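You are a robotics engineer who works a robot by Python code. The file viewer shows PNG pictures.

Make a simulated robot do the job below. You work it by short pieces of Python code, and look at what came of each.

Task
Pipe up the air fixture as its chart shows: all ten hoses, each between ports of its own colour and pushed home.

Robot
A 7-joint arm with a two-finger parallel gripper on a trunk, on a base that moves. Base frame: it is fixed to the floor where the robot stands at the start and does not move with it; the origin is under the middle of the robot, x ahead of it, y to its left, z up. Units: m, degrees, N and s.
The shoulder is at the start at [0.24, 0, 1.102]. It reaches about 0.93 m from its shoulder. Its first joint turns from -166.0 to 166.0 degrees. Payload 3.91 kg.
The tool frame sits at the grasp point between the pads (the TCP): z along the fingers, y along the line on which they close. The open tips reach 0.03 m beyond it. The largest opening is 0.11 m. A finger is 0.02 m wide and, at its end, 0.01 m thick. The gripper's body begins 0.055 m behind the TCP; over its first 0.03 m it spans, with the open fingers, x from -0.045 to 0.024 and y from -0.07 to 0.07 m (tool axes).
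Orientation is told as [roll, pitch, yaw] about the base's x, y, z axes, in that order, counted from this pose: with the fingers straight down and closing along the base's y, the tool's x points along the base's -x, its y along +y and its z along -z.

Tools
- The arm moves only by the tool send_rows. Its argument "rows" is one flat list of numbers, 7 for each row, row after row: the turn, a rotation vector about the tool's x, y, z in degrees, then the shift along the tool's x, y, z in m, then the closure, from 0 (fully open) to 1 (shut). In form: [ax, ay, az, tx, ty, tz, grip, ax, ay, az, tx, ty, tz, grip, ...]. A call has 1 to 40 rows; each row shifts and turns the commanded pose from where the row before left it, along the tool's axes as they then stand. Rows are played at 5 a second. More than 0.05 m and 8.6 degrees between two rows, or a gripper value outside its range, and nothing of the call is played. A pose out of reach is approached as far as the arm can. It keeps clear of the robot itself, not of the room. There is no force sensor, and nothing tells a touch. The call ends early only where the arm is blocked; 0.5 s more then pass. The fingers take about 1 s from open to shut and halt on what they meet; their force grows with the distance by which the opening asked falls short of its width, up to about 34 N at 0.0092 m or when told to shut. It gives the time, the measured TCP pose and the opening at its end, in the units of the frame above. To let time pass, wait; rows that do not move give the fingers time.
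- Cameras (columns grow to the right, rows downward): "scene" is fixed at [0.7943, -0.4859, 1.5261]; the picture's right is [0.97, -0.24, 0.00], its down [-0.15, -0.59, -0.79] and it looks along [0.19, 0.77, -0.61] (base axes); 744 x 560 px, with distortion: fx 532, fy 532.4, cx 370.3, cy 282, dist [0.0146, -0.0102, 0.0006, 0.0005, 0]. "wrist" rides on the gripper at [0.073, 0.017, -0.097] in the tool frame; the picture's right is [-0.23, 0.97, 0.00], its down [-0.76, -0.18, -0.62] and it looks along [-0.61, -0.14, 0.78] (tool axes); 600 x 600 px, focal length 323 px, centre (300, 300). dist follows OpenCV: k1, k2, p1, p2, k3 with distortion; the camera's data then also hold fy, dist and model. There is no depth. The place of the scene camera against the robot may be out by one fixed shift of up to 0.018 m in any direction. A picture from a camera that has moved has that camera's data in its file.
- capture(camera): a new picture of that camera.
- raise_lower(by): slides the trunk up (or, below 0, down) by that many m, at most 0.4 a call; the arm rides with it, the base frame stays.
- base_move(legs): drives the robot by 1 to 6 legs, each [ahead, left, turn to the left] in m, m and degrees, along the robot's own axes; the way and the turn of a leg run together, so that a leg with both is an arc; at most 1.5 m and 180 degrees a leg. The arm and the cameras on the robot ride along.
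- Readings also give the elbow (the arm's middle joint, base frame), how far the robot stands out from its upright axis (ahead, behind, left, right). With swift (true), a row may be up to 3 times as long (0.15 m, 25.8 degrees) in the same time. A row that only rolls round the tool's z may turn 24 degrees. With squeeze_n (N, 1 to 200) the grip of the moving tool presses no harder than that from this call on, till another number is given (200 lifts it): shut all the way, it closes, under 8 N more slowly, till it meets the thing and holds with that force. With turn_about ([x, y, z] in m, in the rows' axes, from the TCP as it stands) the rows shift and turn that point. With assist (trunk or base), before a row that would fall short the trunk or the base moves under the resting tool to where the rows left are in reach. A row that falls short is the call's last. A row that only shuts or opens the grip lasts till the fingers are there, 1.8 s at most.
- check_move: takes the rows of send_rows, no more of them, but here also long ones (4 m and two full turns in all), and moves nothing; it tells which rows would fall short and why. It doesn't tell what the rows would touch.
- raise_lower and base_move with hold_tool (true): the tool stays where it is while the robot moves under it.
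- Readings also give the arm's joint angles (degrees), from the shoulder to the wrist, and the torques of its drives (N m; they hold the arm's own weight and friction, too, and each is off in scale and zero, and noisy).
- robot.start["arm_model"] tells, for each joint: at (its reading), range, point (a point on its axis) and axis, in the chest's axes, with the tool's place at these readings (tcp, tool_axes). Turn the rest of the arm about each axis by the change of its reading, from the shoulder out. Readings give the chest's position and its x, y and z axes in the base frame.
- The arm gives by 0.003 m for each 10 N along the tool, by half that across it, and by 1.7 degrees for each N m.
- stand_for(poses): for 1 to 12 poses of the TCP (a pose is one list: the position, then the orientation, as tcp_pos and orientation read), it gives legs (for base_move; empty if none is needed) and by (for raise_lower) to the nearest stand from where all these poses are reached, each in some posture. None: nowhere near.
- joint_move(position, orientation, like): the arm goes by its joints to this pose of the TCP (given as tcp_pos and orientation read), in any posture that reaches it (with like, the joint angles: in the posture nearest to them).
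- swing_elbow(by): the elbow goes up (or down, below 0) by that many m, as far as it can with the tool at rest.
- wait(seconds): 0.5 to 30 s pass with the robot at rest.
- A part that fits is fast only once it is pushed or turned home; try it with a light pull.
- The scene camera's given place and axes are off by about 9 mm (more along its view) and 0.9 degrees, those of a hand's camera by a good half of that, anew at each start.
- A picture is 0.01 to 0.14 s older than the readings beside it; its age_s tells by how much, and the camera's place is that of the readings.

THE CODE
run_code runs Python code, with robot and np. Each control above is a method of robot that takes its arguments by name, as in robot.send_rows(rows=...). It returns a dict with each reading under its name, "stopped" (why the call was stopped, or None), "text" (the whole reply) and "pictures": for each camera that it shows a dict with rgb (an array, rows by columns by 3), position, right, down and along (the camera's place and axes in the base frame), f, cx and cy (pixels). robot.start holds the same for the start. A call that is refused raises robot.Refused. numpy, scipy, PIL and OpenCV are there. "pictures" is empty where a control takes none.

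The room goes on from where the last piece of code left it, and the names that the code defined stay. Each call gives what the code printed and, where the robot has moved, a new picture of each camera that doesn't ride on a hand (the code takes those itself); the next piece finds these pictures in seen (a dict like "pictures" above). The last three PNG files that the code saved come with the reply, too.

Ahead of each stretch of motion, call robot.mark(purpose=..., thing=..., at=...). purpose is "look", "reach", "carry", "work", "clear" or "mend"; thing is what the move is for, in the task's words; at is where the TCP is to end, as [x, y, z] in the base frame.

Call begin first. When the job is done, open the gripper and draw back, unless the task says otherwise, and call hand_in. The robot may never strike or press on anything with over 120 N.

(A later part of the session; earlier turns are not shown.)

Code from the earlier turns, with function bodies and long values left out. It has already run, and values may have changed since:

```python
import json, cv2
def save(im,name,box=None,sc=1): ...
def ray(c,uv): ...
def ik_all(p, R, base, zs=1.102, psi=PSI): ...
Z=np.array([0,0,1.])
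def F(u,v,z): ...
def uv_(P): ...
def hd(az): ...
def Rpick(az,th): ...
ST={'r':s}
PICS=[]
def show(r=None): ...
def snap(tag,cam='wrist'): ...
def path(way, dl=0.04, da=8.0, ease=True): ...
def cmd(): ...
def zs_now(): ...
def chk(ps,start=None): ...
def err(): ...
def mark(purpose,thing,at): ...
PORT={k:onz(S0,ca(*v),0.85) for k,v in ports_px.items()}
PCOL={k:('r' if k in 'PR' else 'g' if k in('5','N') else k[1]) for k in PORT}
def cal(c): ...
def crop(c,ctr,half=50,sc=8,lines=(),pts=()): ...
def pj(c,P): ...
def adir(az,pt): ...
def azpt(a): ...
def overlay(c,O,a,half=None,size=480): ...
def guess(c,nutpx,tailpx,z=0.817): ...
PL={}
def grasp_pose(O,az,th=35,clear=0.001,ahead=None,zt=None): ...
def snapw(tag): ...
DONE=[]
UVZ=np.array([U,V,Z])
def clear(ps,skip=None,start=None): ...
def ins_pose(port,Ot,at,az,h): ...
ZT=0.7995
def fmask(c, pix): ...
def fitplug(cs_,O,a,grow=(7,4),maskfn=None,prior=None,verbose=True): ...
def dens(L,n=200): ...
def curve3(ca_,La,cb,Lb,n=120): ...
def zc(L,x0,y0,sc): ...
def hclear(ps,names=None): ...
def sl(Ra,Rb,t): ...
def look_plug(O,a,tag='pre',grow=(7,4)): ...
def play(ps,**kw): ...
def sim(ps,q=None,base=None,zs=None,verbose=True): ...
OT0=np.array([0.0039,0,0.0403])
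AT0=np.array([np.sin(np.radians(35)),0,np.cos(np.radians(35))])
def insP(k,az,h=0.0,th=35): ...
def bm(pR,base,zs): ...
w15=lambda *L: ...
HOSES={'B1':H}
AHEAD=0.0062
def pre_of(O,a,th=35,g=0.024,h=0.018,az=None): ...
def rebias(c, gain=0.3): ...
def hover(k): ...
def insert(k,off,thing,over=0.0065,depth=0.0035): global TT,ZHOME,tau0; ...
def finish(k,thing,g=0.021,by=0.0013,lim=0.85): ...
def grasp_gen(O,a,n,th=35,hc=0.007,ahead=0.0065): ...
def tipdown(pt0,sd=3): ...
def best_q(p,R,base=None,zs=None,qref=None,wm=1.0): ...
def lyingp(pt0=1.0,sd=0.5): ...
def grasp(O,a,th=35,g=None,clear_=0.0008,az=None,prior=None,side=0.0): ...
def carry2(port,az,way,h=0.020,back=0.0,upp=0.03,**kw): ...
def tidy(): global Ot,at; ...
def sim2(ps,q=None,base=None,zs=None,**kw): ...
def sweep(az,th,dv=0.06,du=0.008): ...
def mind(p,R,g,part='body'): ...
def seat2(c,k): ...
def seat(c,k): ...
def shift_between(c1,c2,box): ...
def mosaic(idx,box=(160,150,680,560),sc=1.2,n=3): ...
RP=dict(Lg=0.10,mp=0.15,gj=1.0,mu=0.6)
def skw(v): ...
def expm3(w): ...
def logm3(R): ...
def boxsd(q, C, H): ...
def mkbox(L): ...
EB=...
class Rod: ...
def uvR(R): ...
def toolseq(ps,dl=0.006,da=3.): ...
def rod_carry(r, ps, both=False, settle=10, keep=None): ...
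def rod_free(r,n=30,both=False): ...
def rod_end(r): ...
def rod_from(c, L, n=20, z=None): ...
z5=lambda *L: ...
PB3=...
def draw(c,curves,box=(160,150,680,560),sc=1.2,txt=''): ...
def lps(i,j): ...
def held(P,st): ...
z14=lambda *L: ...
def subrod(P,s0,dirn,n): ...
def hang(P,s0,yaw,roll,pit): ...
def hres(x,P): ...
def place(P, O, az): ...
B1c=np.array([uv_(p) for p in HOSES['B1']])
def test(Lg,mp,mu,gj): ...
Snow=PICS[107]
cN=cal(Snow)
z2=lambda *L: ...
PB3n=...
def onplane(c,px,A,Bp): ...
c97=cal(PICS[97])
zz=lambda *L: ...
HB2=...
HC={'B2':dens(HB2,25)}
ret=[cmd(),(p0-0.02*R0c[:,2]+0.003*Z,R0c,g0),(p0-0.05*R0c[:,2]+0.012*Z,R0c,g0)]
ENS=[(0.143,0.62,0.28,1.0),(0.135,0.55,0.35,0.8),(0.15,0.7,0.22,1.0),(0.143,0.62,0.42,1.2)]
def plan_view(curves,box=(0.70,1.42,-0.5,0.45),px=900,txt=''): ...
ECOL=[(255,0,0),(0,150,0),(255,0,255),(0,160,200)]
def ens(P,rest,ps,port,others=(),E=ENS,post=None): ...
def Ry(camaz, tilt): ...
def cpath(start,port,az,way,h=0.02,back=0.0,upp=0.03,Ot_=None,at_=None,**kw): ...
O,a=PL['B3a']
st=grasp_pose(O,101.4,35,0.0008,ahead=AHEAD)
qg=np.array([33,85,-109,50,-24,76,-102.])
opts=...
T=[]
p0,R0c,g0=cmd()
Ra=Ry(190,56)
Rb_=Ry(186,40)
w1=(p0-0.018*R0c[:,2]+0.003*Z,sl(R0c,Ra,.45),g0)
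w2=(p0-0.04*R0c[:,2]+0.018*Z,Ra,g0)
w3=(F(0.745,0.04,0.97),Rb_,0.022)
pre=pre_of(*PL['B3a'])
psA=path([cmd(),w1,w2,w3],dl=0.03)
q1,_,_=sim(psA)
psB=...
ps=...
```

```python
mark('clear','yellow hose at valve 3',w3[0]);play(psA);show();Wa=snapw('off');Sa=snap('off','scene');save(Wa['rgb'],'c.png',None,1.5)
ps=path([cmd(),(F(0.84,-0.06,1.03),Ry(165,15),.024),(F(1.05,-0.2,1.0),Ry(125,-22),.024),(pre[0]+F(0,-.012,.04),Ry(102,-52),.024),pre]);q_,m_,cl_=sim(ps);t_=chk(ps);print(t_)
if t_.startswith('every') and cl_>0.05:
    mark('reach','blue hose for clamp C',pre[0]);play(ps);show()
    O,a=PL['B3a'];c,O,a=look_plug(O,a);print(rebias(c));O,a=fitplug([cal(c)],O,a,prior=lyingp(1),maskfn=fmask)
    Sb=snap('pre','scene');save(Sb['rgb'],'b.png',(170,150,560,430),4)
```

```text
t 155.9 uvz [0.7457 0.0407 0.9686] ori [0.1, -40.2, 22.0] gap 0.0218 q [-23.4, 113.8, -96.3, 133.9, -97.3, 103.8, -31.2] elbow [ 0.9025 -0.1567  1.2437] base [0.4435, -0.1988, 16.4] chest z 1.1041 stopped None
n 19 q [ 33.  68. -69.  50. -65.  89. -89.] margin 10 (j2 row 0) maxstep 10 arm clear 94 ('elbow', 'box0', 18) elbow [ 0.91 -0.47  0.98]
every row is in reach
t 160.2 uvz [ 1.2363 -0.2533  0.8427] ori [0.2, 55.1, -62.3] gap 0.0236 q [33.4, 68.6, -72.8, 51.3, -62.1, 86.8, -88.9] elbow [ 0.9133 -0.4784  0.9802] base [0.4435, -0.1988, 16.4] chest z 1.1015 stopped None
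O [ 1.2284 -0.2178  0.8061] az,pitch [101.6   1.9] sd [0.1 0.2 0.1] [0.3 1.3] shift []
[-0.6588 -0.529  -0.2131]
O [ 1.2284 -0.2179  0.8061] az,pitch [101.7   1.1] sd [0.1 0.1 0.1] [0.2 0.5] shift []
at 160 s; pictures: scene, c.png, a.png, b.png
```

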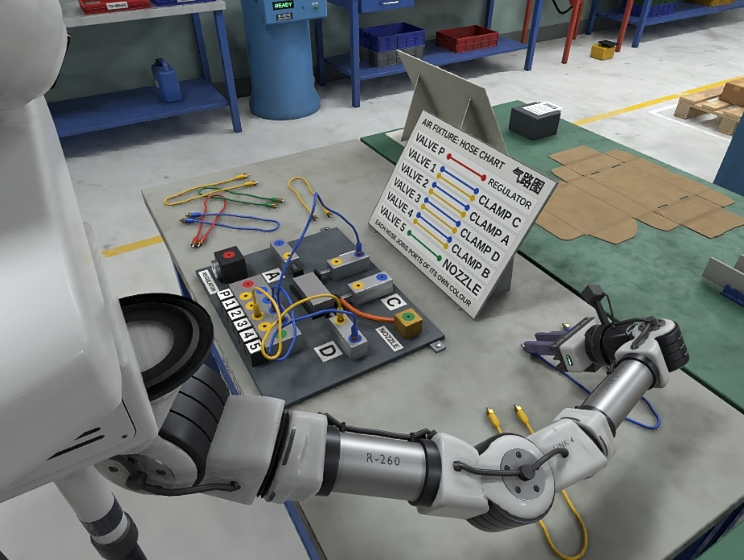

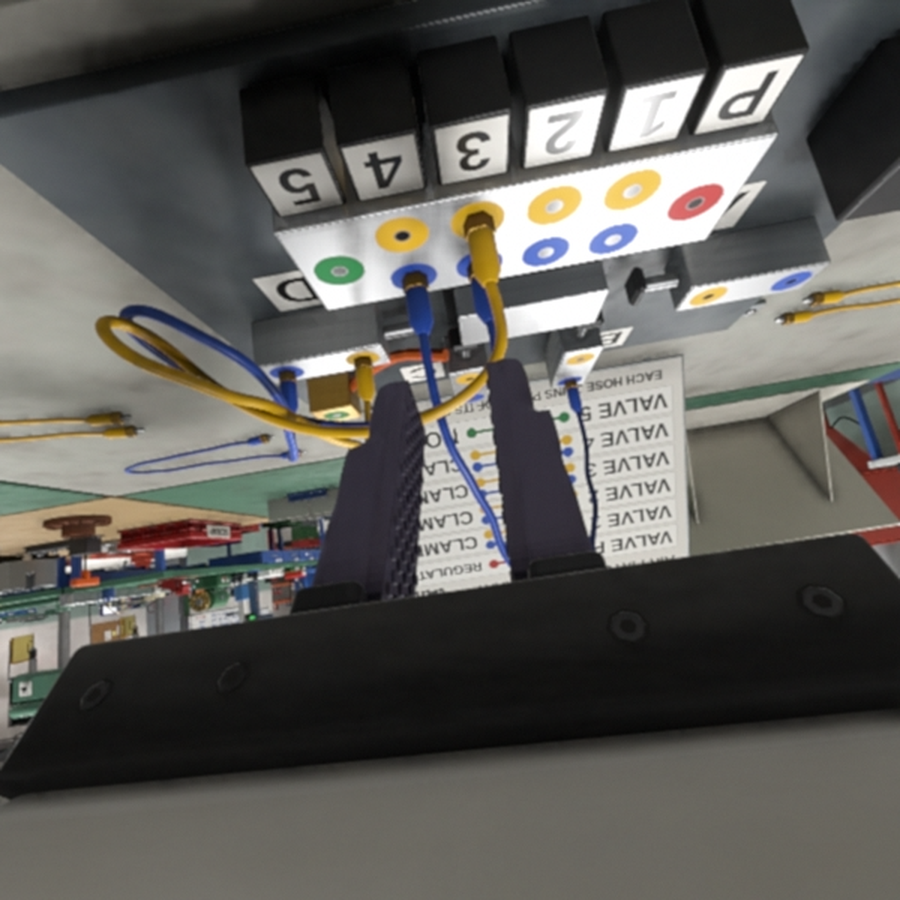

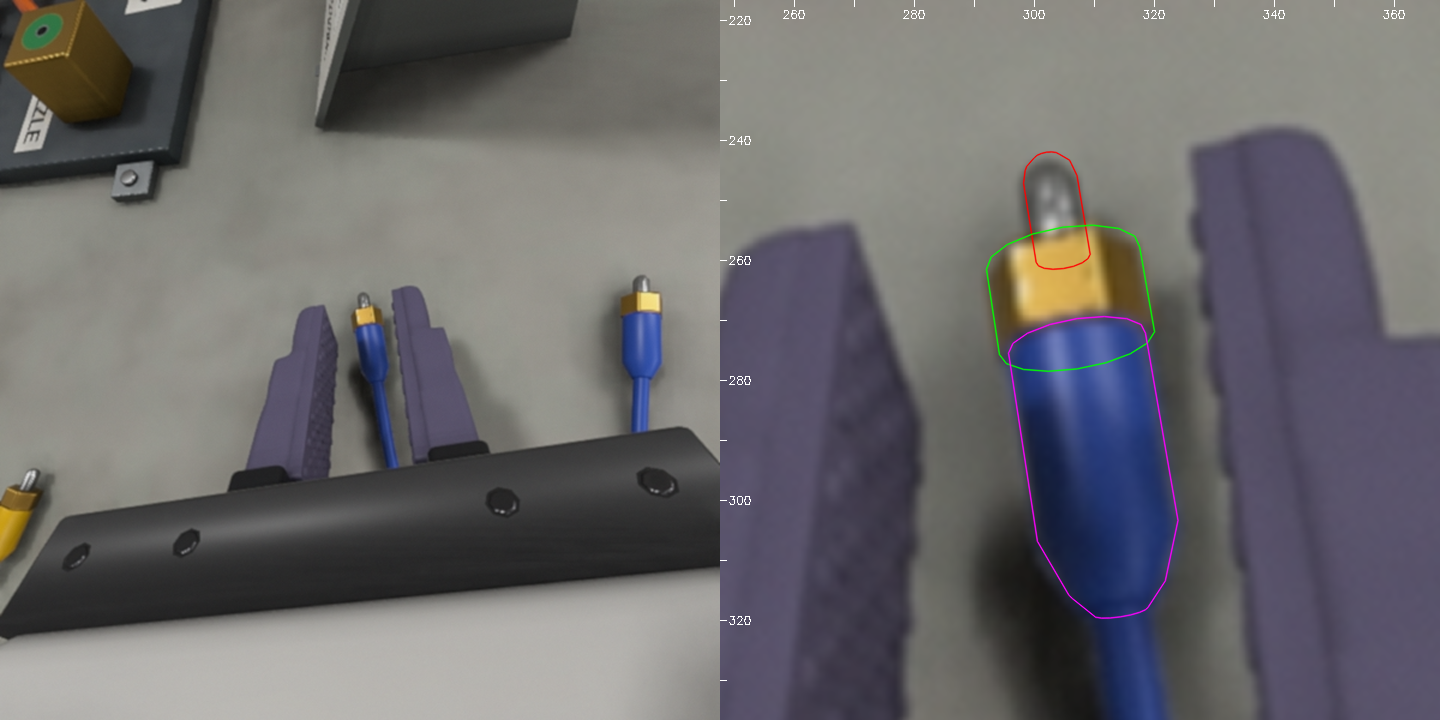

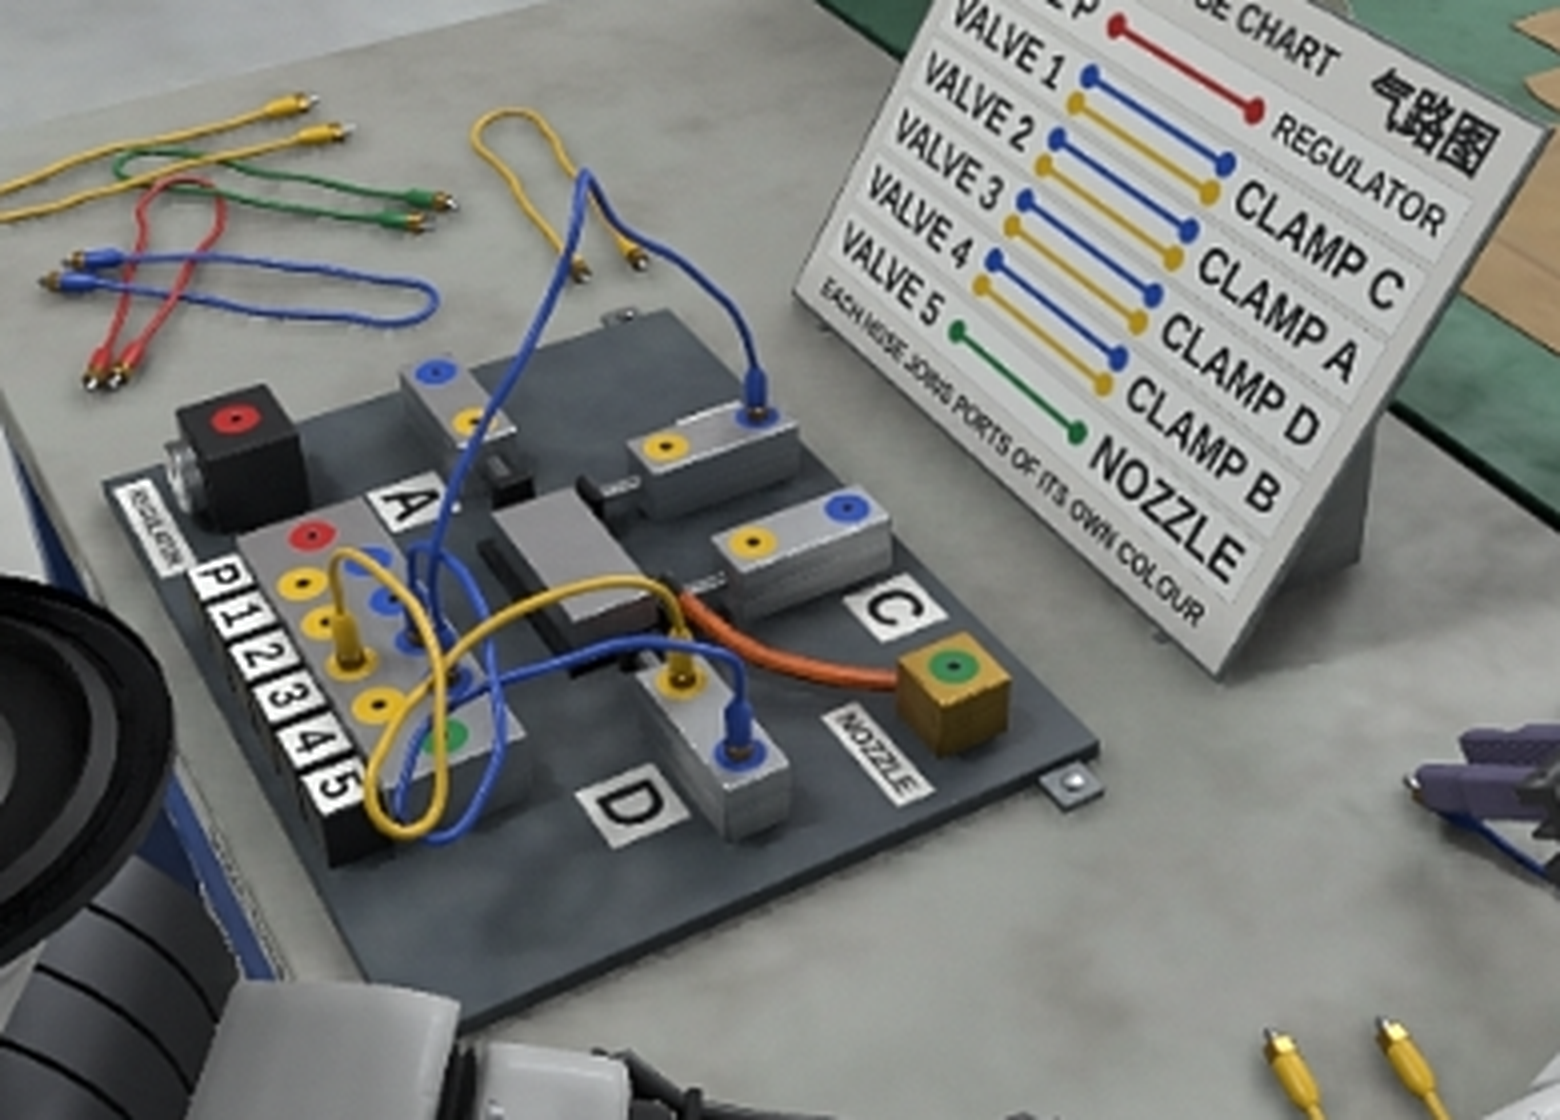

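```python
mark('reach','blue hose for clamp C',grasp_pose(O,azpt(a)[0],35,0.0008,ahead=AHEAD)[0]);grasp(O,a,prior=lyingp(1));tidy()
z4=lambda *L:zc(L,170,150,4);cb_=cal(Sb);ca_=cal(Wa)
Y2c=curve3(ca_,w15((484,280),(498,310),(497,350),(478,390),(420,418),(330,420),(250,402),(180,370),(135,335),(108,322),(104,335),(150,365),(220,397),(300,430),(350,441),(366,425),(366,400)),cb_,z4((343,620),(335,580),(345,552),(385,572),(425,625),(438,700),(440,770),(432,815),(405,832),(378,815),(372,770),(395,720),(450,660),(520,605),(610,582),(665,597),(680,640)))
Y2c=np.array([uv_(p) for p in Y2c]);print(Y2c[::3].round(3))
B1c=curve3(ca_,w15((487,320),(497,360),(480,395),(420,420),(340,420),(280,390),(230,350),(170,320),(135,312),(125,322),(160,350),(230,400),(275,435),(292,455),(290,430),(288,410)),cb_,z4((414,595),(413,560),(428,546),(470,580),(490,650),(500,730),(485,790),(455,832),(420,835),(400,800),(405,750),(440,700),(540,665),(650,640),(725,655),(738,705)))
B1c=np.array([uv_(p) for p in B1c]);print(B1c[::3].round(3));HC['Y2']=dens(Y2c,25);HC['B1']=dens(B1c,25)
for k in HC: HOSES[k]=HC[k]@UVZ
way=[((1.232,-0.25,0.87),Ry(94,-48)),((1.2,-0.2,0.93),Ry(30,-10)),((1.13,-0.06,0.95),Ry(-30,22))]
for az in(135,145):
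    ps=carry2('Cb',az,way);sim(ps);clear(ps);print(chk(ps));hclear(ps);rs=ens(PB3n,PB3,[cmd()]+ps,'Cb',HC.values())
save(np.hstack([plan_view([(h,(0,0,0)) for h in HC.values()]+[(r.nodes(),c_) for r,c_ in zip(rs,ECOL)],box=(0.72,1.42,-0.45,0.25)),draw(Wa,[(h,(255,0,0)) for h in HC.values()],box=(0,0,600,420),sc=1.5)]),'a.png')
```

```text
t 162.0 uvz [ 1.2338 -0.2517  0.8262] ori [0.0, 55.1, -62.0] gap 0.0127 q [32.7, 67.7, -73.2, 49.5, -62.4, 86.8, -90.8] elbow [ 0.9132 -0.4735  0.9768] base [0.4435, -0.1988, 16.4] chest z 1.1015 stopped None
(array([-1.8092,  1.2638,  1.1156]), array([-0.0054,  0.1   ,  0.0038]))
O [ 1.2274 -0.2174  0.8061] az,pitch [101.6   1. ] sd [0.1 0.1 0.1] [0.2 0.5] shift []
in hand [ 4.7  0.  41.1] [0.5864 0.0032 0.81  ] theta 35.9
[[ 0.812  0.063  0.885]
 [ 0.815  0.06   0.917]
 [ 0.818  0.033  0.934]
 [ 0.828  0.002  0.929]
 [ 0.824 -0.031  0.922]
 [ 0.813 -0.06   0.908]
 [ 0.797 -0.081  0.888]
 [ 0.78  -0.071  0.905]
 [ 0.802 -0.05   0.918]
 [ 0.831 -0.036  0.925]
 [ 0.862 -0.022  0.926]
 [ 0.894 -0.016  0.919]
 [ 0.926 -0.022  0.91 ]
 [ 0.942 -0.022  0.882]]
[[ 0.848  0.064  0.885]
 [ 0.854  0.055  0.915]
 [ 0.855  0.025  0.925]
 [ 0.855 -0.008  0.92 ]
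 [ 0.848 -0.037  0.906]
 [ 0.836 -0.059  0.884]
 [ 0.812 -0.078  0.873]
 [ 0.789 -0.075  0.891]
 [ 0.805 -0.055  0.912]
 [ 0.837 -0.05   0.919]
 [ 0.87  -0.055  0.92 ]
 [ 0.903 -0.062  0.92 ]
 [ 0.933 -0.073  0.912]
 [ 0.943 -0.077  0.881]]
n 24 q [ 10.  85. -88.  70. -61.  81. 103.] margin 19 (j6 row 17) maxstep 12 arm clear 93 ('fore', 'chart', 23) elbow [ 0.97 -0.34  1.07]
clear {'fing': (18, 'box0', 0), 'body': (45, 'box0', 0), 'cam': (47, 'chart', 16), 'wrist': (78, 'chart', 23)} of 24
every row is in reach
hose clear {'B1': (140, 'body', 23, [0.94, -0.08, 0.9]), 'B2': (77, 'fing', 22, [1.06, 0.14, 0.91]), 'Y2': (132, 'body', 23, [0.94, -0.02, 0.9])}
    (array([ 1.151, -0.15 ,  0.805]), -37, -23) top 0.96
    (array([ 1.189, -0.169,  0.804]), -35, -16) top 0.95
    (array([ 1.121, -0.12 ,  0.807]), -36, -39) top 1.0
    (array([ 1.18 , -0.163,  0.805]), -36, -21) top 0.96
n 24 q [  5.  85. -87.  63. -60.  89.  92.] margin 20 (j6 row 19) maxstep 12 arm clear 78 ('fore', 'chart', 23) elbow [ 0.97 -0.31  1.07]
clear {'fing': (18, 'box0', 0), 'body': (45, 'box0', 0), 'cam': (42, 'chart', 23), 'wrist': (64, 'chart', 23)} of 24
every row is in reach
hose clear {'B1': (149, 'body', 23, [0.94, -0.08, 0.9]), 'B2': (75, 'fing', 22, [1.06, 0.14, 0.91]), 'Y2': (140, 'fing', 23, [0.94, -0.02, 0.88])}
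    (array([ 1.152, -0.154,  0.805]), -37, -23) top 0.97
    (array([ 1.191, -0.174,  0.804]), -36, -16) top 0.95
    (array([ 1.121, -0.124,  0.807]), -38, -40) top 1.0
    (array([ 1.185, -0.171,  0.805]), -37, -21) top 0.96
at 162 s; pictures: scene, b.png, a.png
```

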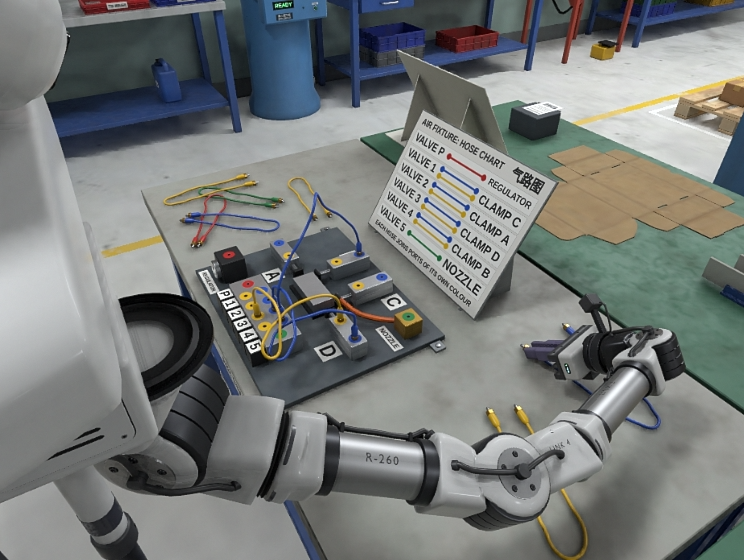

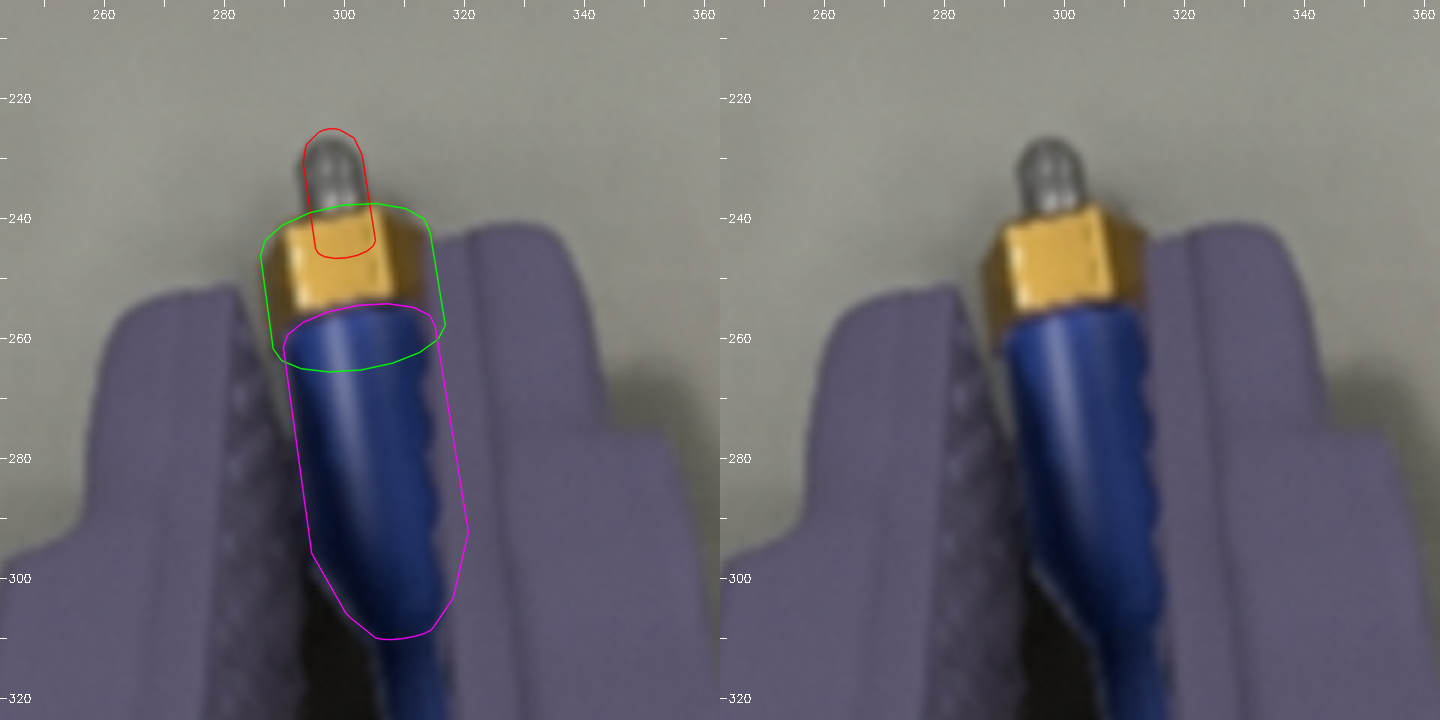

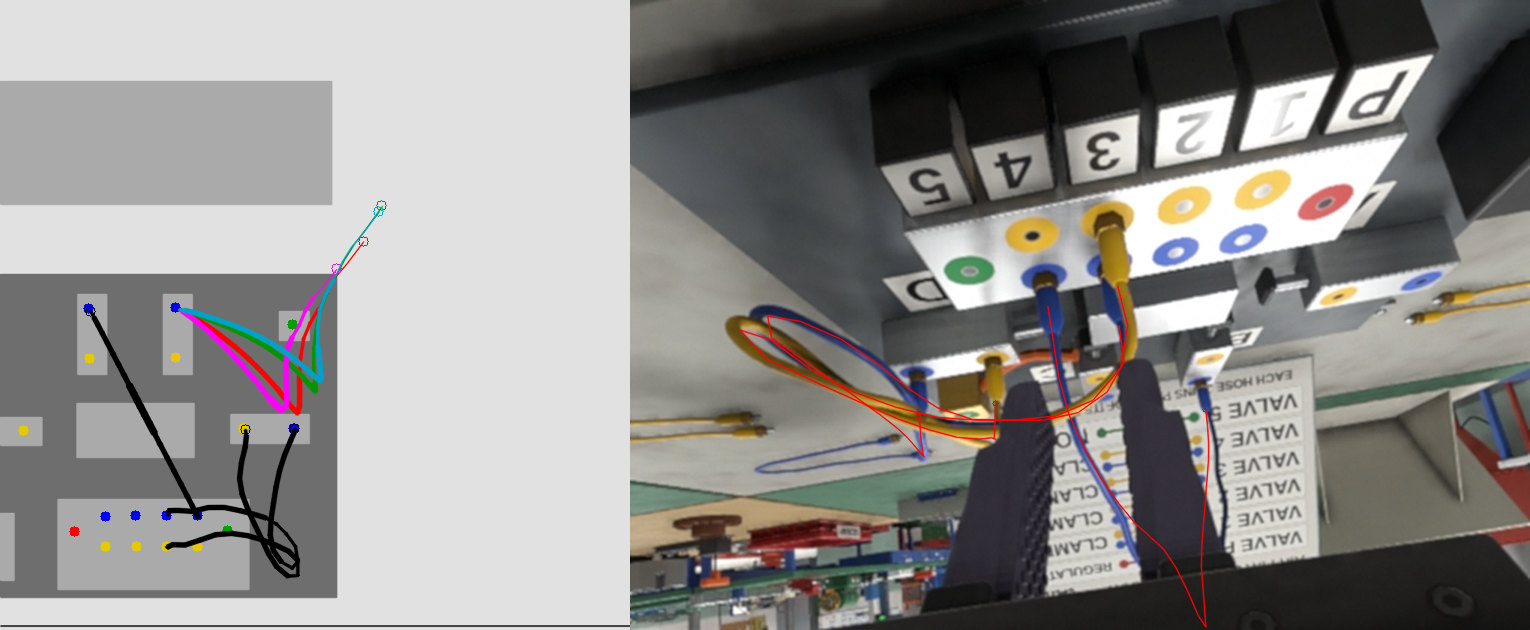

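```python
way=[((1.232,-0.25,0.87),Ry(94,-48)),((1.2,-0.2,0.93),Ry(30,-10)),((1.122,-0.06,0.95),Ry(-30,22))]
ps=carry2('Cb',135,way);sim(ps);clear(ps);t_=chk(ps);assert t_.startswith('every')
mark('carry','blue hose to clamp C',ps[-1][0]);play(ps);show();print(err());c,o=hover('Cb')
```

```text
n 24 q [ 10.  85. -88.  70. -61.  81. 103.] margin 20 (j6 row 17) maxstep 12 arm clear 93 ('fore', 'chart', 23) elbow [ 0.97 -0.34  1.07]
clear {'fing': (18, 'box0', 0), 'body': (44, 'box0', 0), 'cam': (51, 'chart', 15), 'wrist': (78, 'chart', 23)} of 24
t 167.3 uvz [1.0924 0.0417 0.9049] ori [-0.1, -36.0, 151.3] gap 0.0127 q [9.2, 85.6, -88.9, 70.1, -59.4, 80.2, 102.7] elbow [ 0.9708 -0.3422  1.0726] base [0.4435, -0.1989, 16.4] chest z 1.1015 stopped None
(array([-0.1094,  1.1272,  0.7455]), array([-0.0391, -0.1006,  0.101 ]))
port Cb shift px [ 1.  -0.1] contrast 68 est-map [-0.4 -0.3  0. ]
tip-port [ 0.5  0.5 10.4] tilt [-0.1  0. ]
at 167 s; pictures: scene, a.png
```

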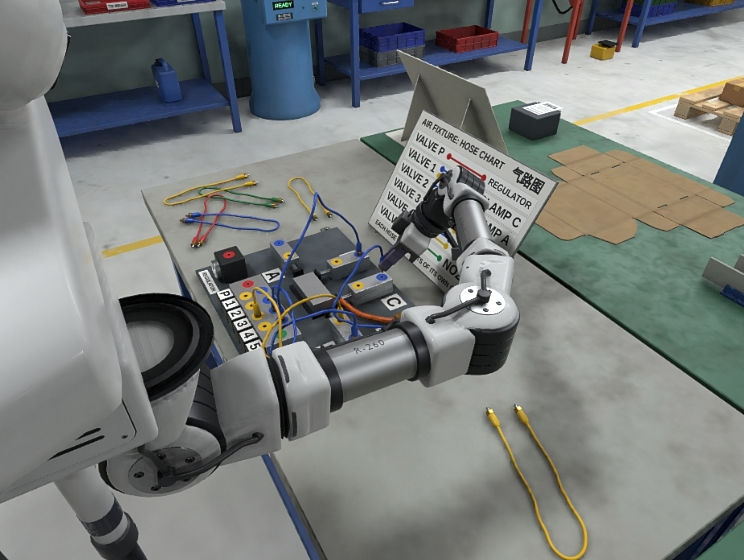

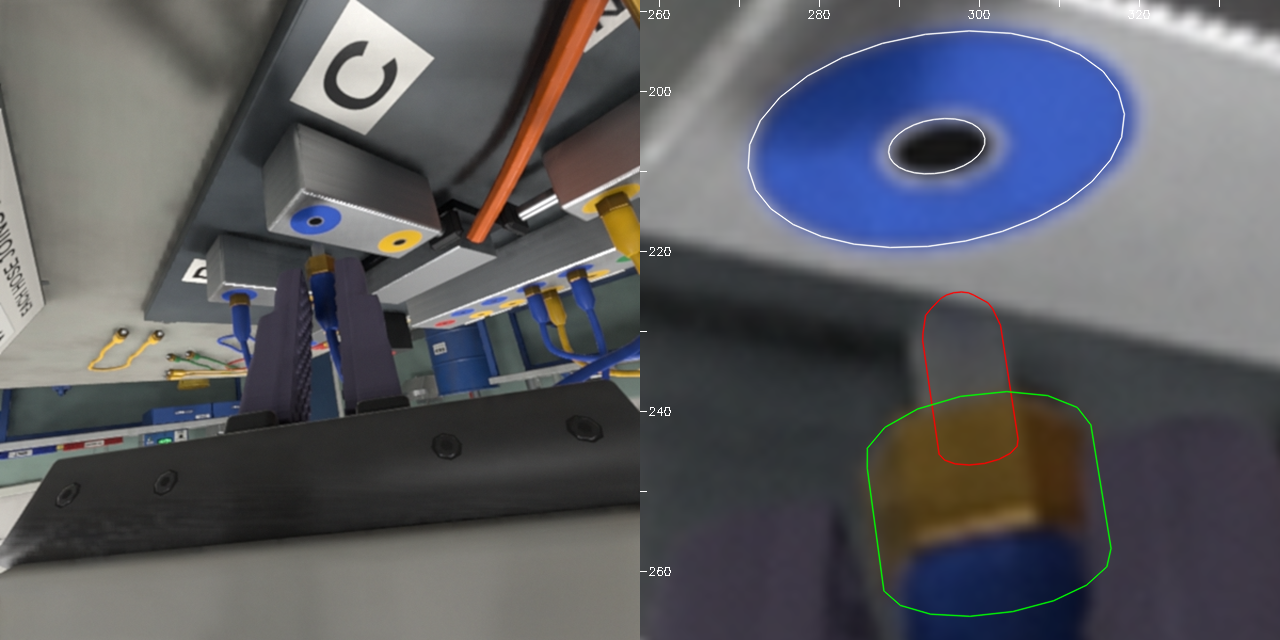

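```python
ok=insert('Cb',o+0.0004*Z-0.0003*cmd()[1][:,1],'blue hose into clamp C',over=0.007);print(ok,ST.get('press'))
```

```text
enter err [0.7 0.6 0.9] force [ 0.4 -0.2  2.7] seat 7.9 edges [-0.7, 0.2] GAP 8.15 fingers 0.0126
press err [-0.2 -0.1  7.3] force [ 1.4 -1.  12.6] seat -0.3 edges [-0.8, -0.8] GAP 0.5 fingers 0.0126
True (np.float64(-0.3), 0.5, np.float64(12.6))
at 170 s; pictures: scene, a.png
```

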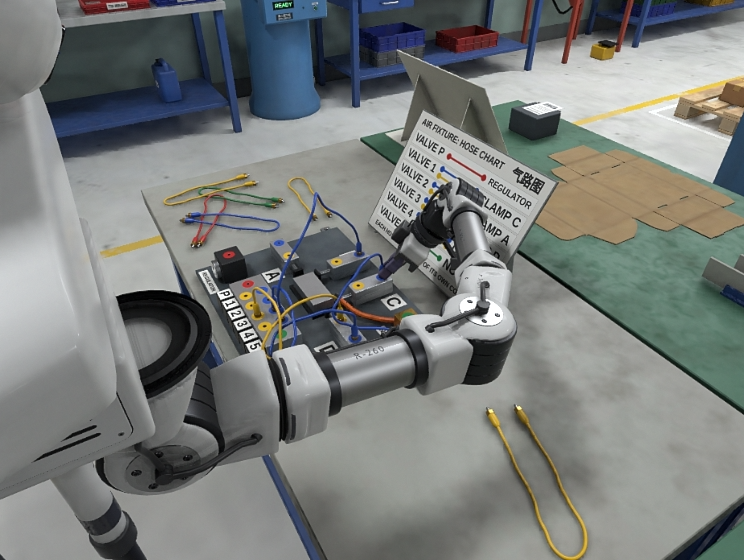

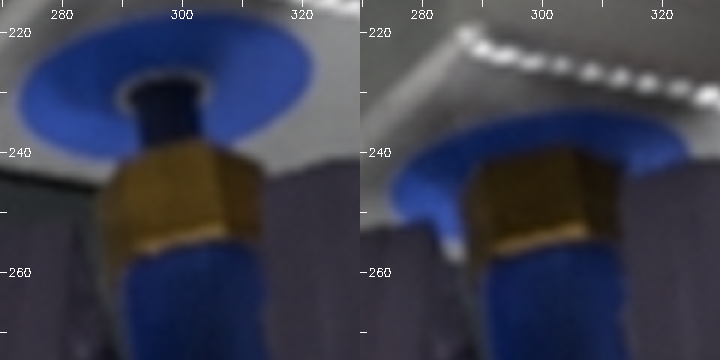

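```python
print(finish('Cb','blue hose in clamp C',g=0.021,by=0.002));show();s_=snap('open','scene');save(s_['rgb'],'b.png',(280,200,520,400),5)
```

```text
pull err [-0.2  0.3 -1.2] force [0.8 1.9 0.3] seat -0.2 edges [-0.8, -0.7] GAP 0.55 fingers 0.0126
open err [-0.3  0.2 -1.2] force [ 0.4  0.3 -0.1] seat -0.3 edges [-0.8, -1.0] GAP 0.6 fingers 0.0212
True
t 171.3 uvz [1.0915 0.0401 0.8833] ori [0.2, -35.8, 151.1] gap 0.0212 q [9.1, 83.0, -88.8, 69.8, -62.0, 79.9, 102.2] elbow [ 0.971  -0.3415  1.0614] base [0.4435, -0.1989, 16.4] chest z 1.106 stopped None
at 171 s; pictures: scene, a.png, b.png
```

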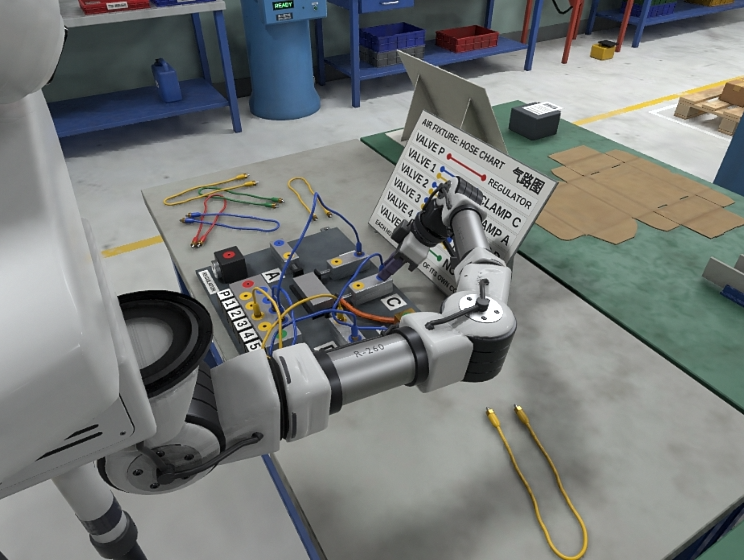

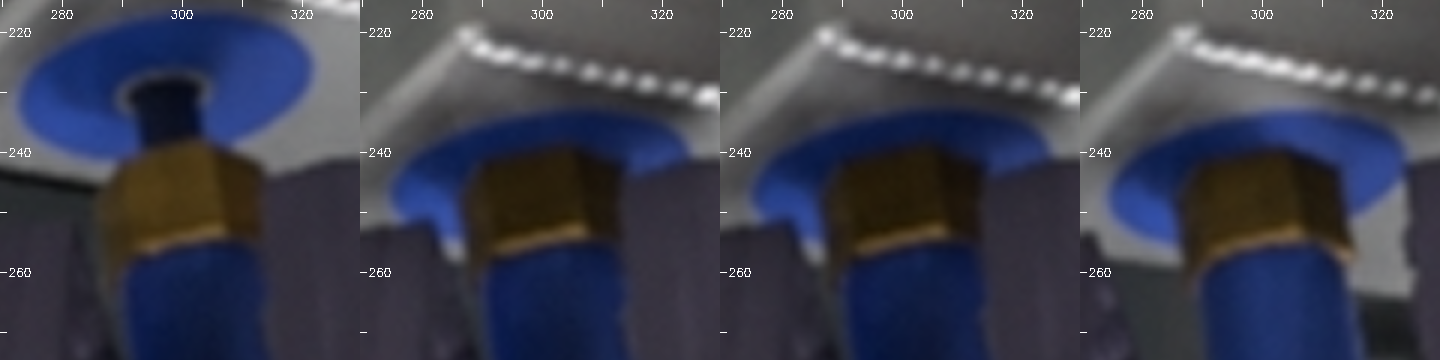

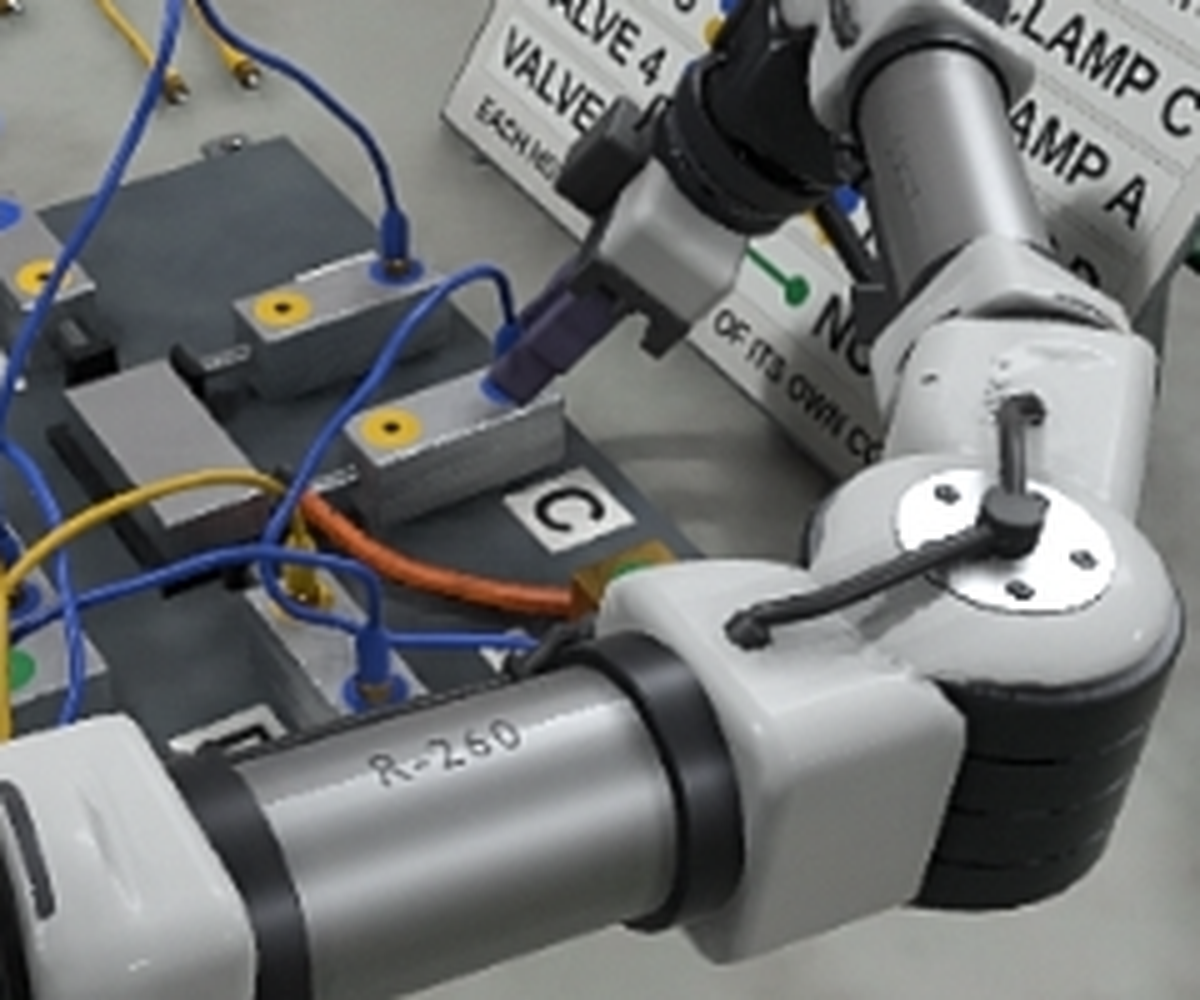

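```python
p0,R0c,g0=cmd()
ps=path([cmd(),(p0-0.02*R0c[:,2]+0.004*Z,R0c,g0),(F(1.115,-0.01,0.955),Ry(-45,24),.023),(F(1.13,-0.12,0.96),Ry(-40,-10),.024)],dl=0.035);sim(ps);clear(ps,skip='Cb');HOSES['B3']=rs[0].nodes()@UVZ;hclear(ps[2:]);t_=chk(ps);assert t_.startswith('every')
mark('reach','free end of the blue hose',ps[-1][0]);play(ps);show();Wa=snapw('way');Sa=snap('way','scene');save(Wa['rgb'],'a.png',None,2)
```

```text
n 9 q [ 23. 106. -97.  94. -84.  85. 110.] margin 17 (j2 row 8) maxstep 5 arm clear 85 ('fore', 'chart', 0) elbow [ 0.94 -0.42  1.2 ]
clear {'fing': (18, 'box7', 0), 'body': (67, 'chart', 0), 'cam': (52, 'chart', 0), 'wrist': (70, 'chart', 0)} of 9
hose clear {'B1': (160, 'fing', 2, [0.94, -0.08, 0.9]), 'B2': (120, 'fing', 0, [1.05, 0.14, 0.92]), 'Y2': (147, 'fing', 0, [0.94, -0.02, 0.89]), 'B3': (30, 'fing', 0, [1.06, 0.02, 0.94])}
t 173.5 uvz [ 1.1282 -0.1195  0.9604] ori [-0.3, 10.0, 156.4] gap 0.0234 q [22.6, 107.0, -97.7, 94.6, -83.0, 84.4, 110.5] elbow [ 0.9402 -0.4205  1.2045] base [0.4435, -0.1988, 16.4] chest z 1.106 stopped None
at 174 s; pictures: scene, a.png
```

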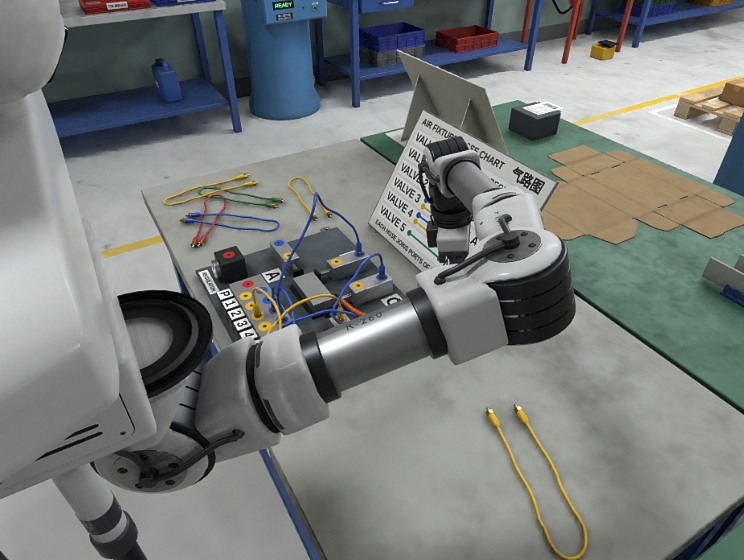

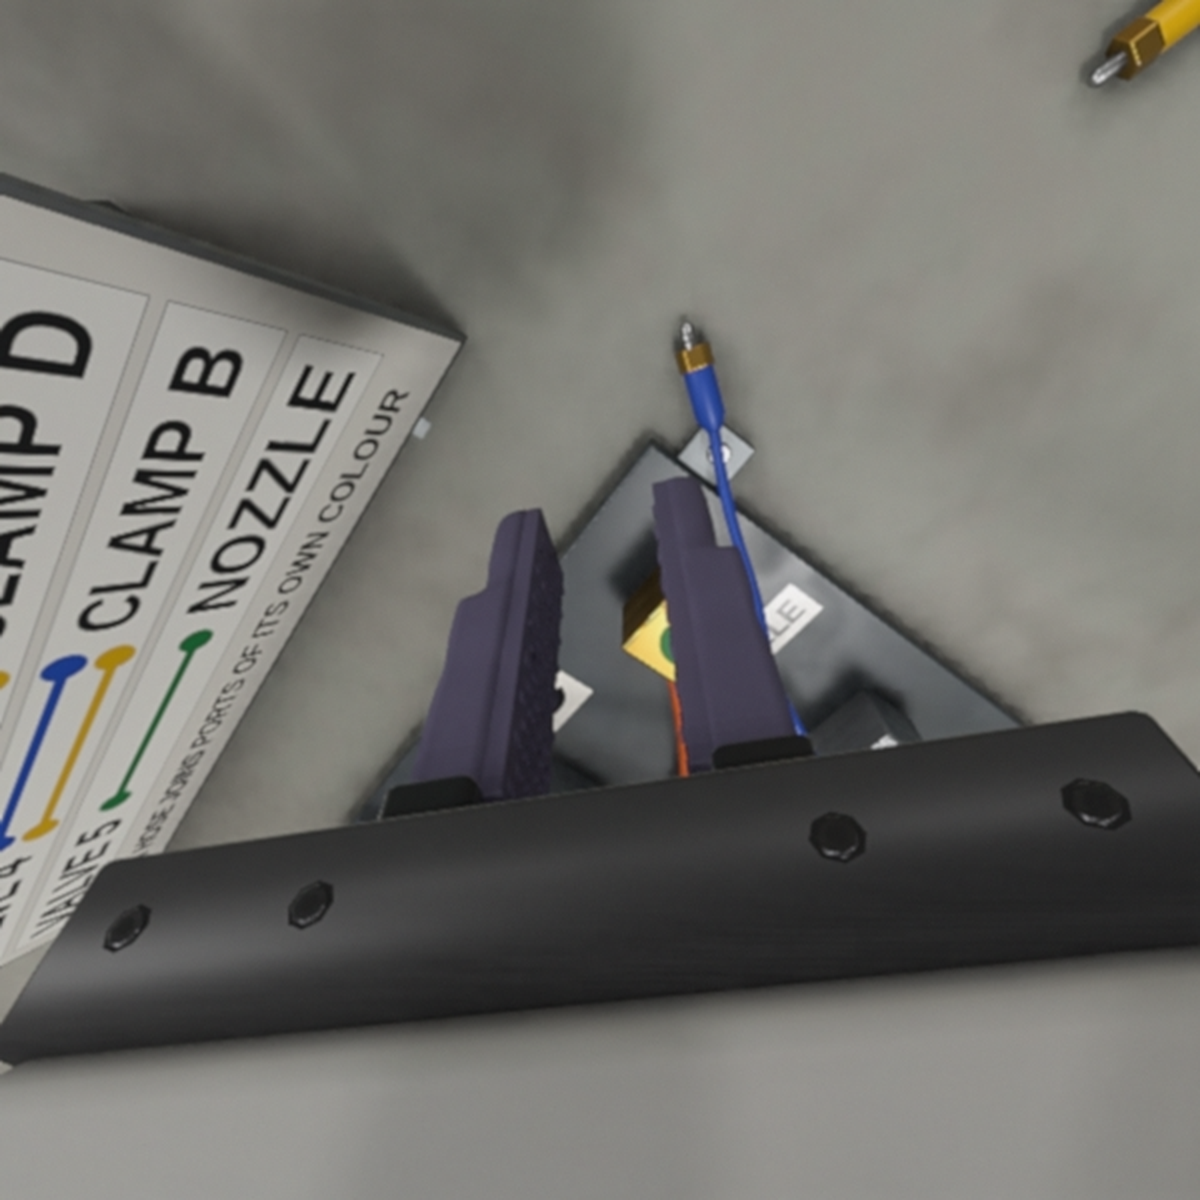

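```python
cw=cal(Wa);O,a=guess(cw,(346.5,178),(355.5,214),z=0.807)
for pt in(-5,-15,-25):
    O1,a1=fitplug([cw],O,adir(azpt(a)[0],pt),prior=tipdown(pt,6),maskfn=fmask)
O,a=O1,a1;save(np.hstack([overlay(cw,O,a,half=40,size=640),crop(Wa,pj(cw,O-0.01*a),40,8)]),'a.png')
for th in(30,35):
    pg,Rg,n=grasp_gen(O,a,Z,th,0.0058,0.0055);print(th,uv_(pg),azpt(Rg[:,2]));clear([(pg,Rg,0.024)]);print(best_q(pg,Rg).round())
print(AHEAD)
for az in(-100,-70,-45,-20,0,15):
    p,R=insP('1b',az)
    try: print(az,best_q(p,R).round(),bm((p,R),ST['r']['robot x, y, heading'],zs_now()),end=' ');clear([(p,R,0.02)]);hclear([(p,R,0.02)],['B1','B2','Y2'])
    except Exception as e: print(az,'none')
```

```text
O [ 1.1235 -0.1588  0.8031] az,pitch [-34.   -9.2] sd [0.1 0.1 0.2] [0.3 0.3] shift []
O [ 1.1234 -0.1588  0.8035] az,pitch [-34.3 -12.2] sd [0.1 0.1 0.3] [0.3 1.6] shift []
O [ 1.1233 -0.1588  0.8037] az,pitch [-34.4 -13.6] sd [0.1 0.1 0.3] [0.3 1.5] shift []
30 [ 1.098  -0.1414  0.8289] (np.float64(-34.375342581064544), np.float64(-43.6304306889269))
clear {'fing': (0, 'box0', 0), 'body': (-9, 'box8', 0), 'cam': (106, 'box8', 0), 'wrist': (33, 'Db', 0)} of 1
Traceback (most recent call last):
  File "code121", line 6, in <module>
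    pg,Rg,n=grasp_gen(O,a,Z,th,0.0058,0.0055);print(th,uv_(pg),azpt(Rg[:,2]));clear([(pg,Rg,0.024)]);print(best_q(pg,Rg).round())
                                                                                                           ~~~~~~^^^^^^^
  File "code78", line 3, in best_q
    base=base or ST['r']['robot x, y, heading'];Q,EL=ik_all(p,R,base,zs or zs_now());qref=np.array(ST['r']['joint angles'] if qref is None else qref)
                                                     ~~~~~~^^^^^^^^^^^^^^^^^^^^^^^^^
  File "code6", line 16, in ik_all
    q4=np.interp(-d,-_d4,_q4);w3=E0+Ry(-q4)@(WW-E0)
                                    ~~^^^^^
TypeError: Ry() missing 1 required positional argument: 'tilt'
at 174 s; pictures: a.png
```

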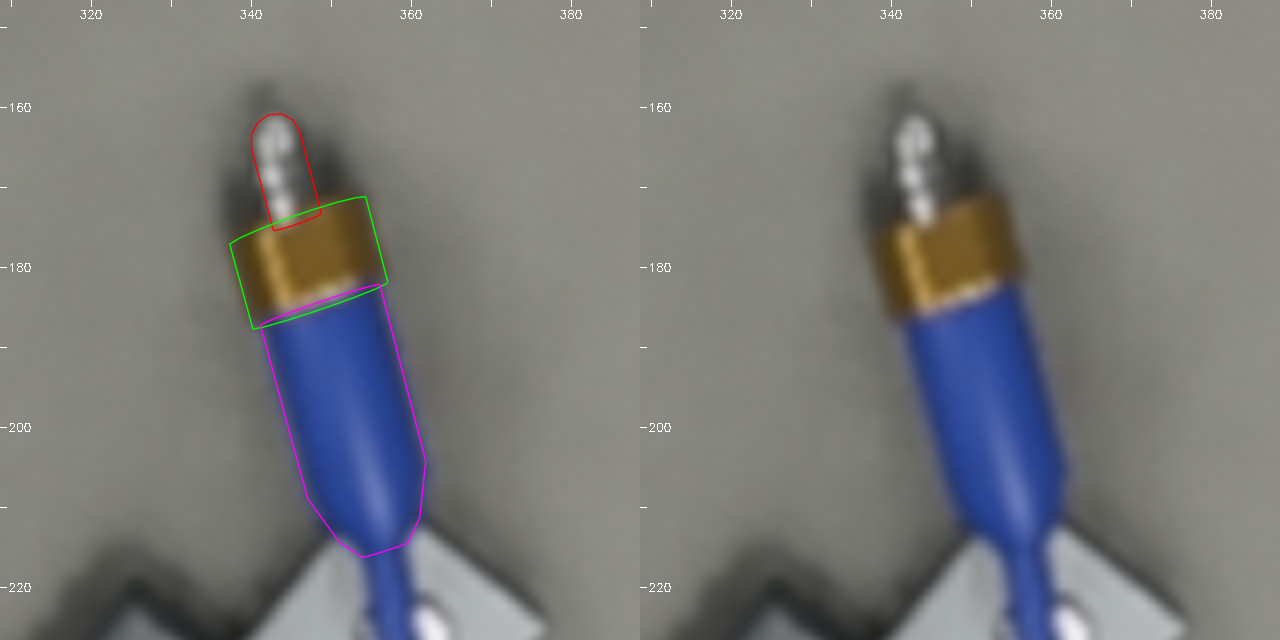

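```python
import linecache,re,types
src={i:''.join(linecache.getlines('code%d'%i)) for i in range(1,125)}
for i,s in src.items():
    for l in s.splitlines():
        if re.search(r'(def Ry\b|\bRy\s*=)',l): print(i,l)
print([i for i,s in src.items() if 'RP=dict' in s])
first=[i for i,s in src.items() if 'RP=dict' in s][0]
used=set()
def names(co):
    s=set(co.co_names)
    for k in co.co_consts:
        if isinstance(k,types.CodeType): s|=names(k)
    return s
for n,f in list(globals().items()):
    if isinstance(f,types.FunctionType) and f.__code__.co_filename.startswith('code') and int(f.__code__.co_filename[4:])<first: used|=names(f.__code__)
import ast
new=set()
for i,s in src.items():
    if i>=first-4 and s:
        for nd in ast.parse(s).body:
            if isinstance(nd,(ast.FunctionDef,ast.ClassDef)): new.add(nd.name)
            else: new|={x.id for x in ast.walk(nd) if isinstance(x,ast.Name) and isinstance(x.ctx,ast.Store)}
print(sorted(new&used))
```

```text
6 def Ry(a): c,s_=np.cos(a),np.sin(a); return np.array([[c,0,s_],[0,1,0],[-s_,0,c]])
113 def Ry(camaz,tilt):
122         if re.search(r'(def Ry\b|\bRy\s*=)',l): print(i,l)
[107, 122]
['Ry', 'T', 'c_', 'o', 'x']
at 174 s; pictures: none, as the robot has not moved
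```

```python
def Ry(a): c,s_=np.cos(a),np.sin(a); return np.array([[c,0,s_],[0,1,0],[-s_,0,c]])
def Rcam(camaz,tilt): return Rpick(camaz,90+tilt)
O,a=fitplug([cw],O,a,prior=lyingp(-15,8),maskfn=fmask)
for th in(35,40,45,50):
    pg,Rg,n=grasp_gen(O,a,Z,th,0.005,0.0055);print(th,uv_(pg),np.round(azpt(Rg[:,2])),best_q(pg,Rg).round(),end=' ');clear([(pg,Rg,0.024)])
print(AHEAD)
pg,Rg,n=grasp_gen(O,a,Z,45,0.005,0.0055);Ot1=Rg.T@(O-pg);at1=Rg.T@a;print(Ot1,at1)
for az in(-100,-70,-45,-20,0,15):
    p,R=ins_pose('1b',Ot1,at1,az,0)
    try: print(az,best_q(p,R).round(),bm((p,R),ST['r']['robot x, y, heading'],zs_now()),end=' ');clear([(p,R,0.02)]);hclear([(p,R,0.02)],['B1','B2','Y2'])
    except Exception as e: print(az,'none')
```

```text
O [ 1.1239 -0.159   0.8061] az,pitch [-34.2 -10.6] sd [0.1 0.1 0.1] [0.3 1.7] shift []
35 [ 1.0984 -0.1416  0.832 ] [-34. -46.] [  15.  100. -118.  111. -123.   91.  136.] clear {'fing': (3, 'box0', 0), 'body': (-7, 'box8', 0), 'cam': (110, 'box8', 0), 'wrist': (40, 'Db', 0)} of 1
40 [ 1.0993 -0.1423  0.8334] [-34. -51.] [  19.   98. -113.  111. -122.   91.  132.] clear {'fing': (3, 'box0', 0), 'body': (1, 'box8', 0), 'cam': (116, 'box8', 0), 'wrist': (54, 'box10', 0)} of 1
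45 [ 1.1005 -0.1431  0.8345] [-34. -56.] [  20.   99. -112.  110. -118.   87.  129.] clear {'fing': (3, 'box0', 0), 'body': (9, 'box8', 0), 'cam': (122, 'box8', 0), 'wrist': (63, 'box8', 0)} of 1
50 [ 1.1017 -0.1439  0.8353] [-34. -61.] [  23.   95. -108.  109. -116.   87.  124.] clear {'fing': (3, 'box1', 0), 'body': (16, 'box8', 0), 'cam': (128, 'box8', 0), 'wrist': (71, 'box8', 0)} of 1
0.0062
[ 0.0074 -0.      0.0395] [0.7071 0.     0.7071]
-100 [ -49.  104. -139.   55.  -41.  108.    5.] 6 clear {'fing': (4, 'box2', 0), 'body': (39, 'box3', 0), 'cam': (30, 'box3', 0), 'wrist': (72, 'box3', 0)} of 1
hose clear {'B1': (64, 'fing', 0, [0.85, 0.06, 0.89]), 'B2': (96, 'fing', 0, [0.85, 0.03, 0.87]), 'Y2': (71, 'fing', 0, [0.81, 0.06, 0.88])}
-70 [ -49.  107. -133.   68.  -61.  105.   -8.] 9 clear {'fing': (4, 'box2', 0), 'body': (41, 'box3', 0), 'cam': (12, 'box3', 0), 'wrist': (69, 'box3', 0)} of 1
hose clear {'B1': (62, 'fing', 0, [0.85, 0.06, 0.89]), 'B2': (92, 'fing', 0, [0.85, 0.03, 0.87]), 'Y2': (62, 'fing', 0, [0.81, 0.06, 0.88])}
-45 [ -45.  109. -126.   84.  -77.  101.  -17.] 13 clear {'fing': (4, 'box2', 0), 'body': (37, 'box3', 0), 'cam': (18, 'box3', 0), 'wrist': (73, 'box3', 0)} of 1
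hose clear {'B1': (55, 'fing', 0, [0.85, 0.06, 0.89]), 'B2': (85, 'fing', 0, [0.85, 0.03, 0.87]), 'Y2': (59, 'fing', 0, [0.81, 0.06, 0.89])}
-20 [ -39.  110. -120.  100.  -94.   98.  -26.] 14 clear {'fing': (4, 'box2', 0), 'body': (38, 'box3', 0), 'cam': (58, 'box3', 0), 'wrist': (92, 'box3', 0)} of 1
hose clear {'B1': (51, 'fing', 0, [0.85, 0.06, 0.89]), 'B2': (82, 'fing', 0, [0.85, 0.03, 0.87]), 'Y2': (47, 'body', 0, [0.82, 0.06, 0.92])}
0 [ -30.  105. -112.  112. -113.   99.  -37.] 15 clear {'fing': (4, 'box2', 0), 'body': (44, '3y', 0), 'cam': (69, 'box2', 0), 'wrist': (102, 'box2', 0)} of 1
hose clear {'B1': (44, 'fing', 0, [0.85, 0.06, 0.89]), 'B2': (59, 'body', 0, [0.85, 0.03, 0.93]), 'Y2': (22, 'body', 0, [0.82, 0.05, 0.93])}
15 [ -25.  106. -112.  121. -122.   93.  -46.] 18 clear {'fing': (4, 'box2', 0), 'body': (31, '3y', 0), 'cam': (68, 'box2', 0), 'wrist': (97, '3y', 0)} of 1
hose clear {'B1': (37, 'body', 0, [0.85, 0.04, 0.92]), 'B2': (38, 'body', 0, [0.85, 0.03, 0.93]), 'Y2': (11, 'body', 0, [0.82, 0.05, 0.93])}
at 174 s; pictures: none, as the robot has not moved
```

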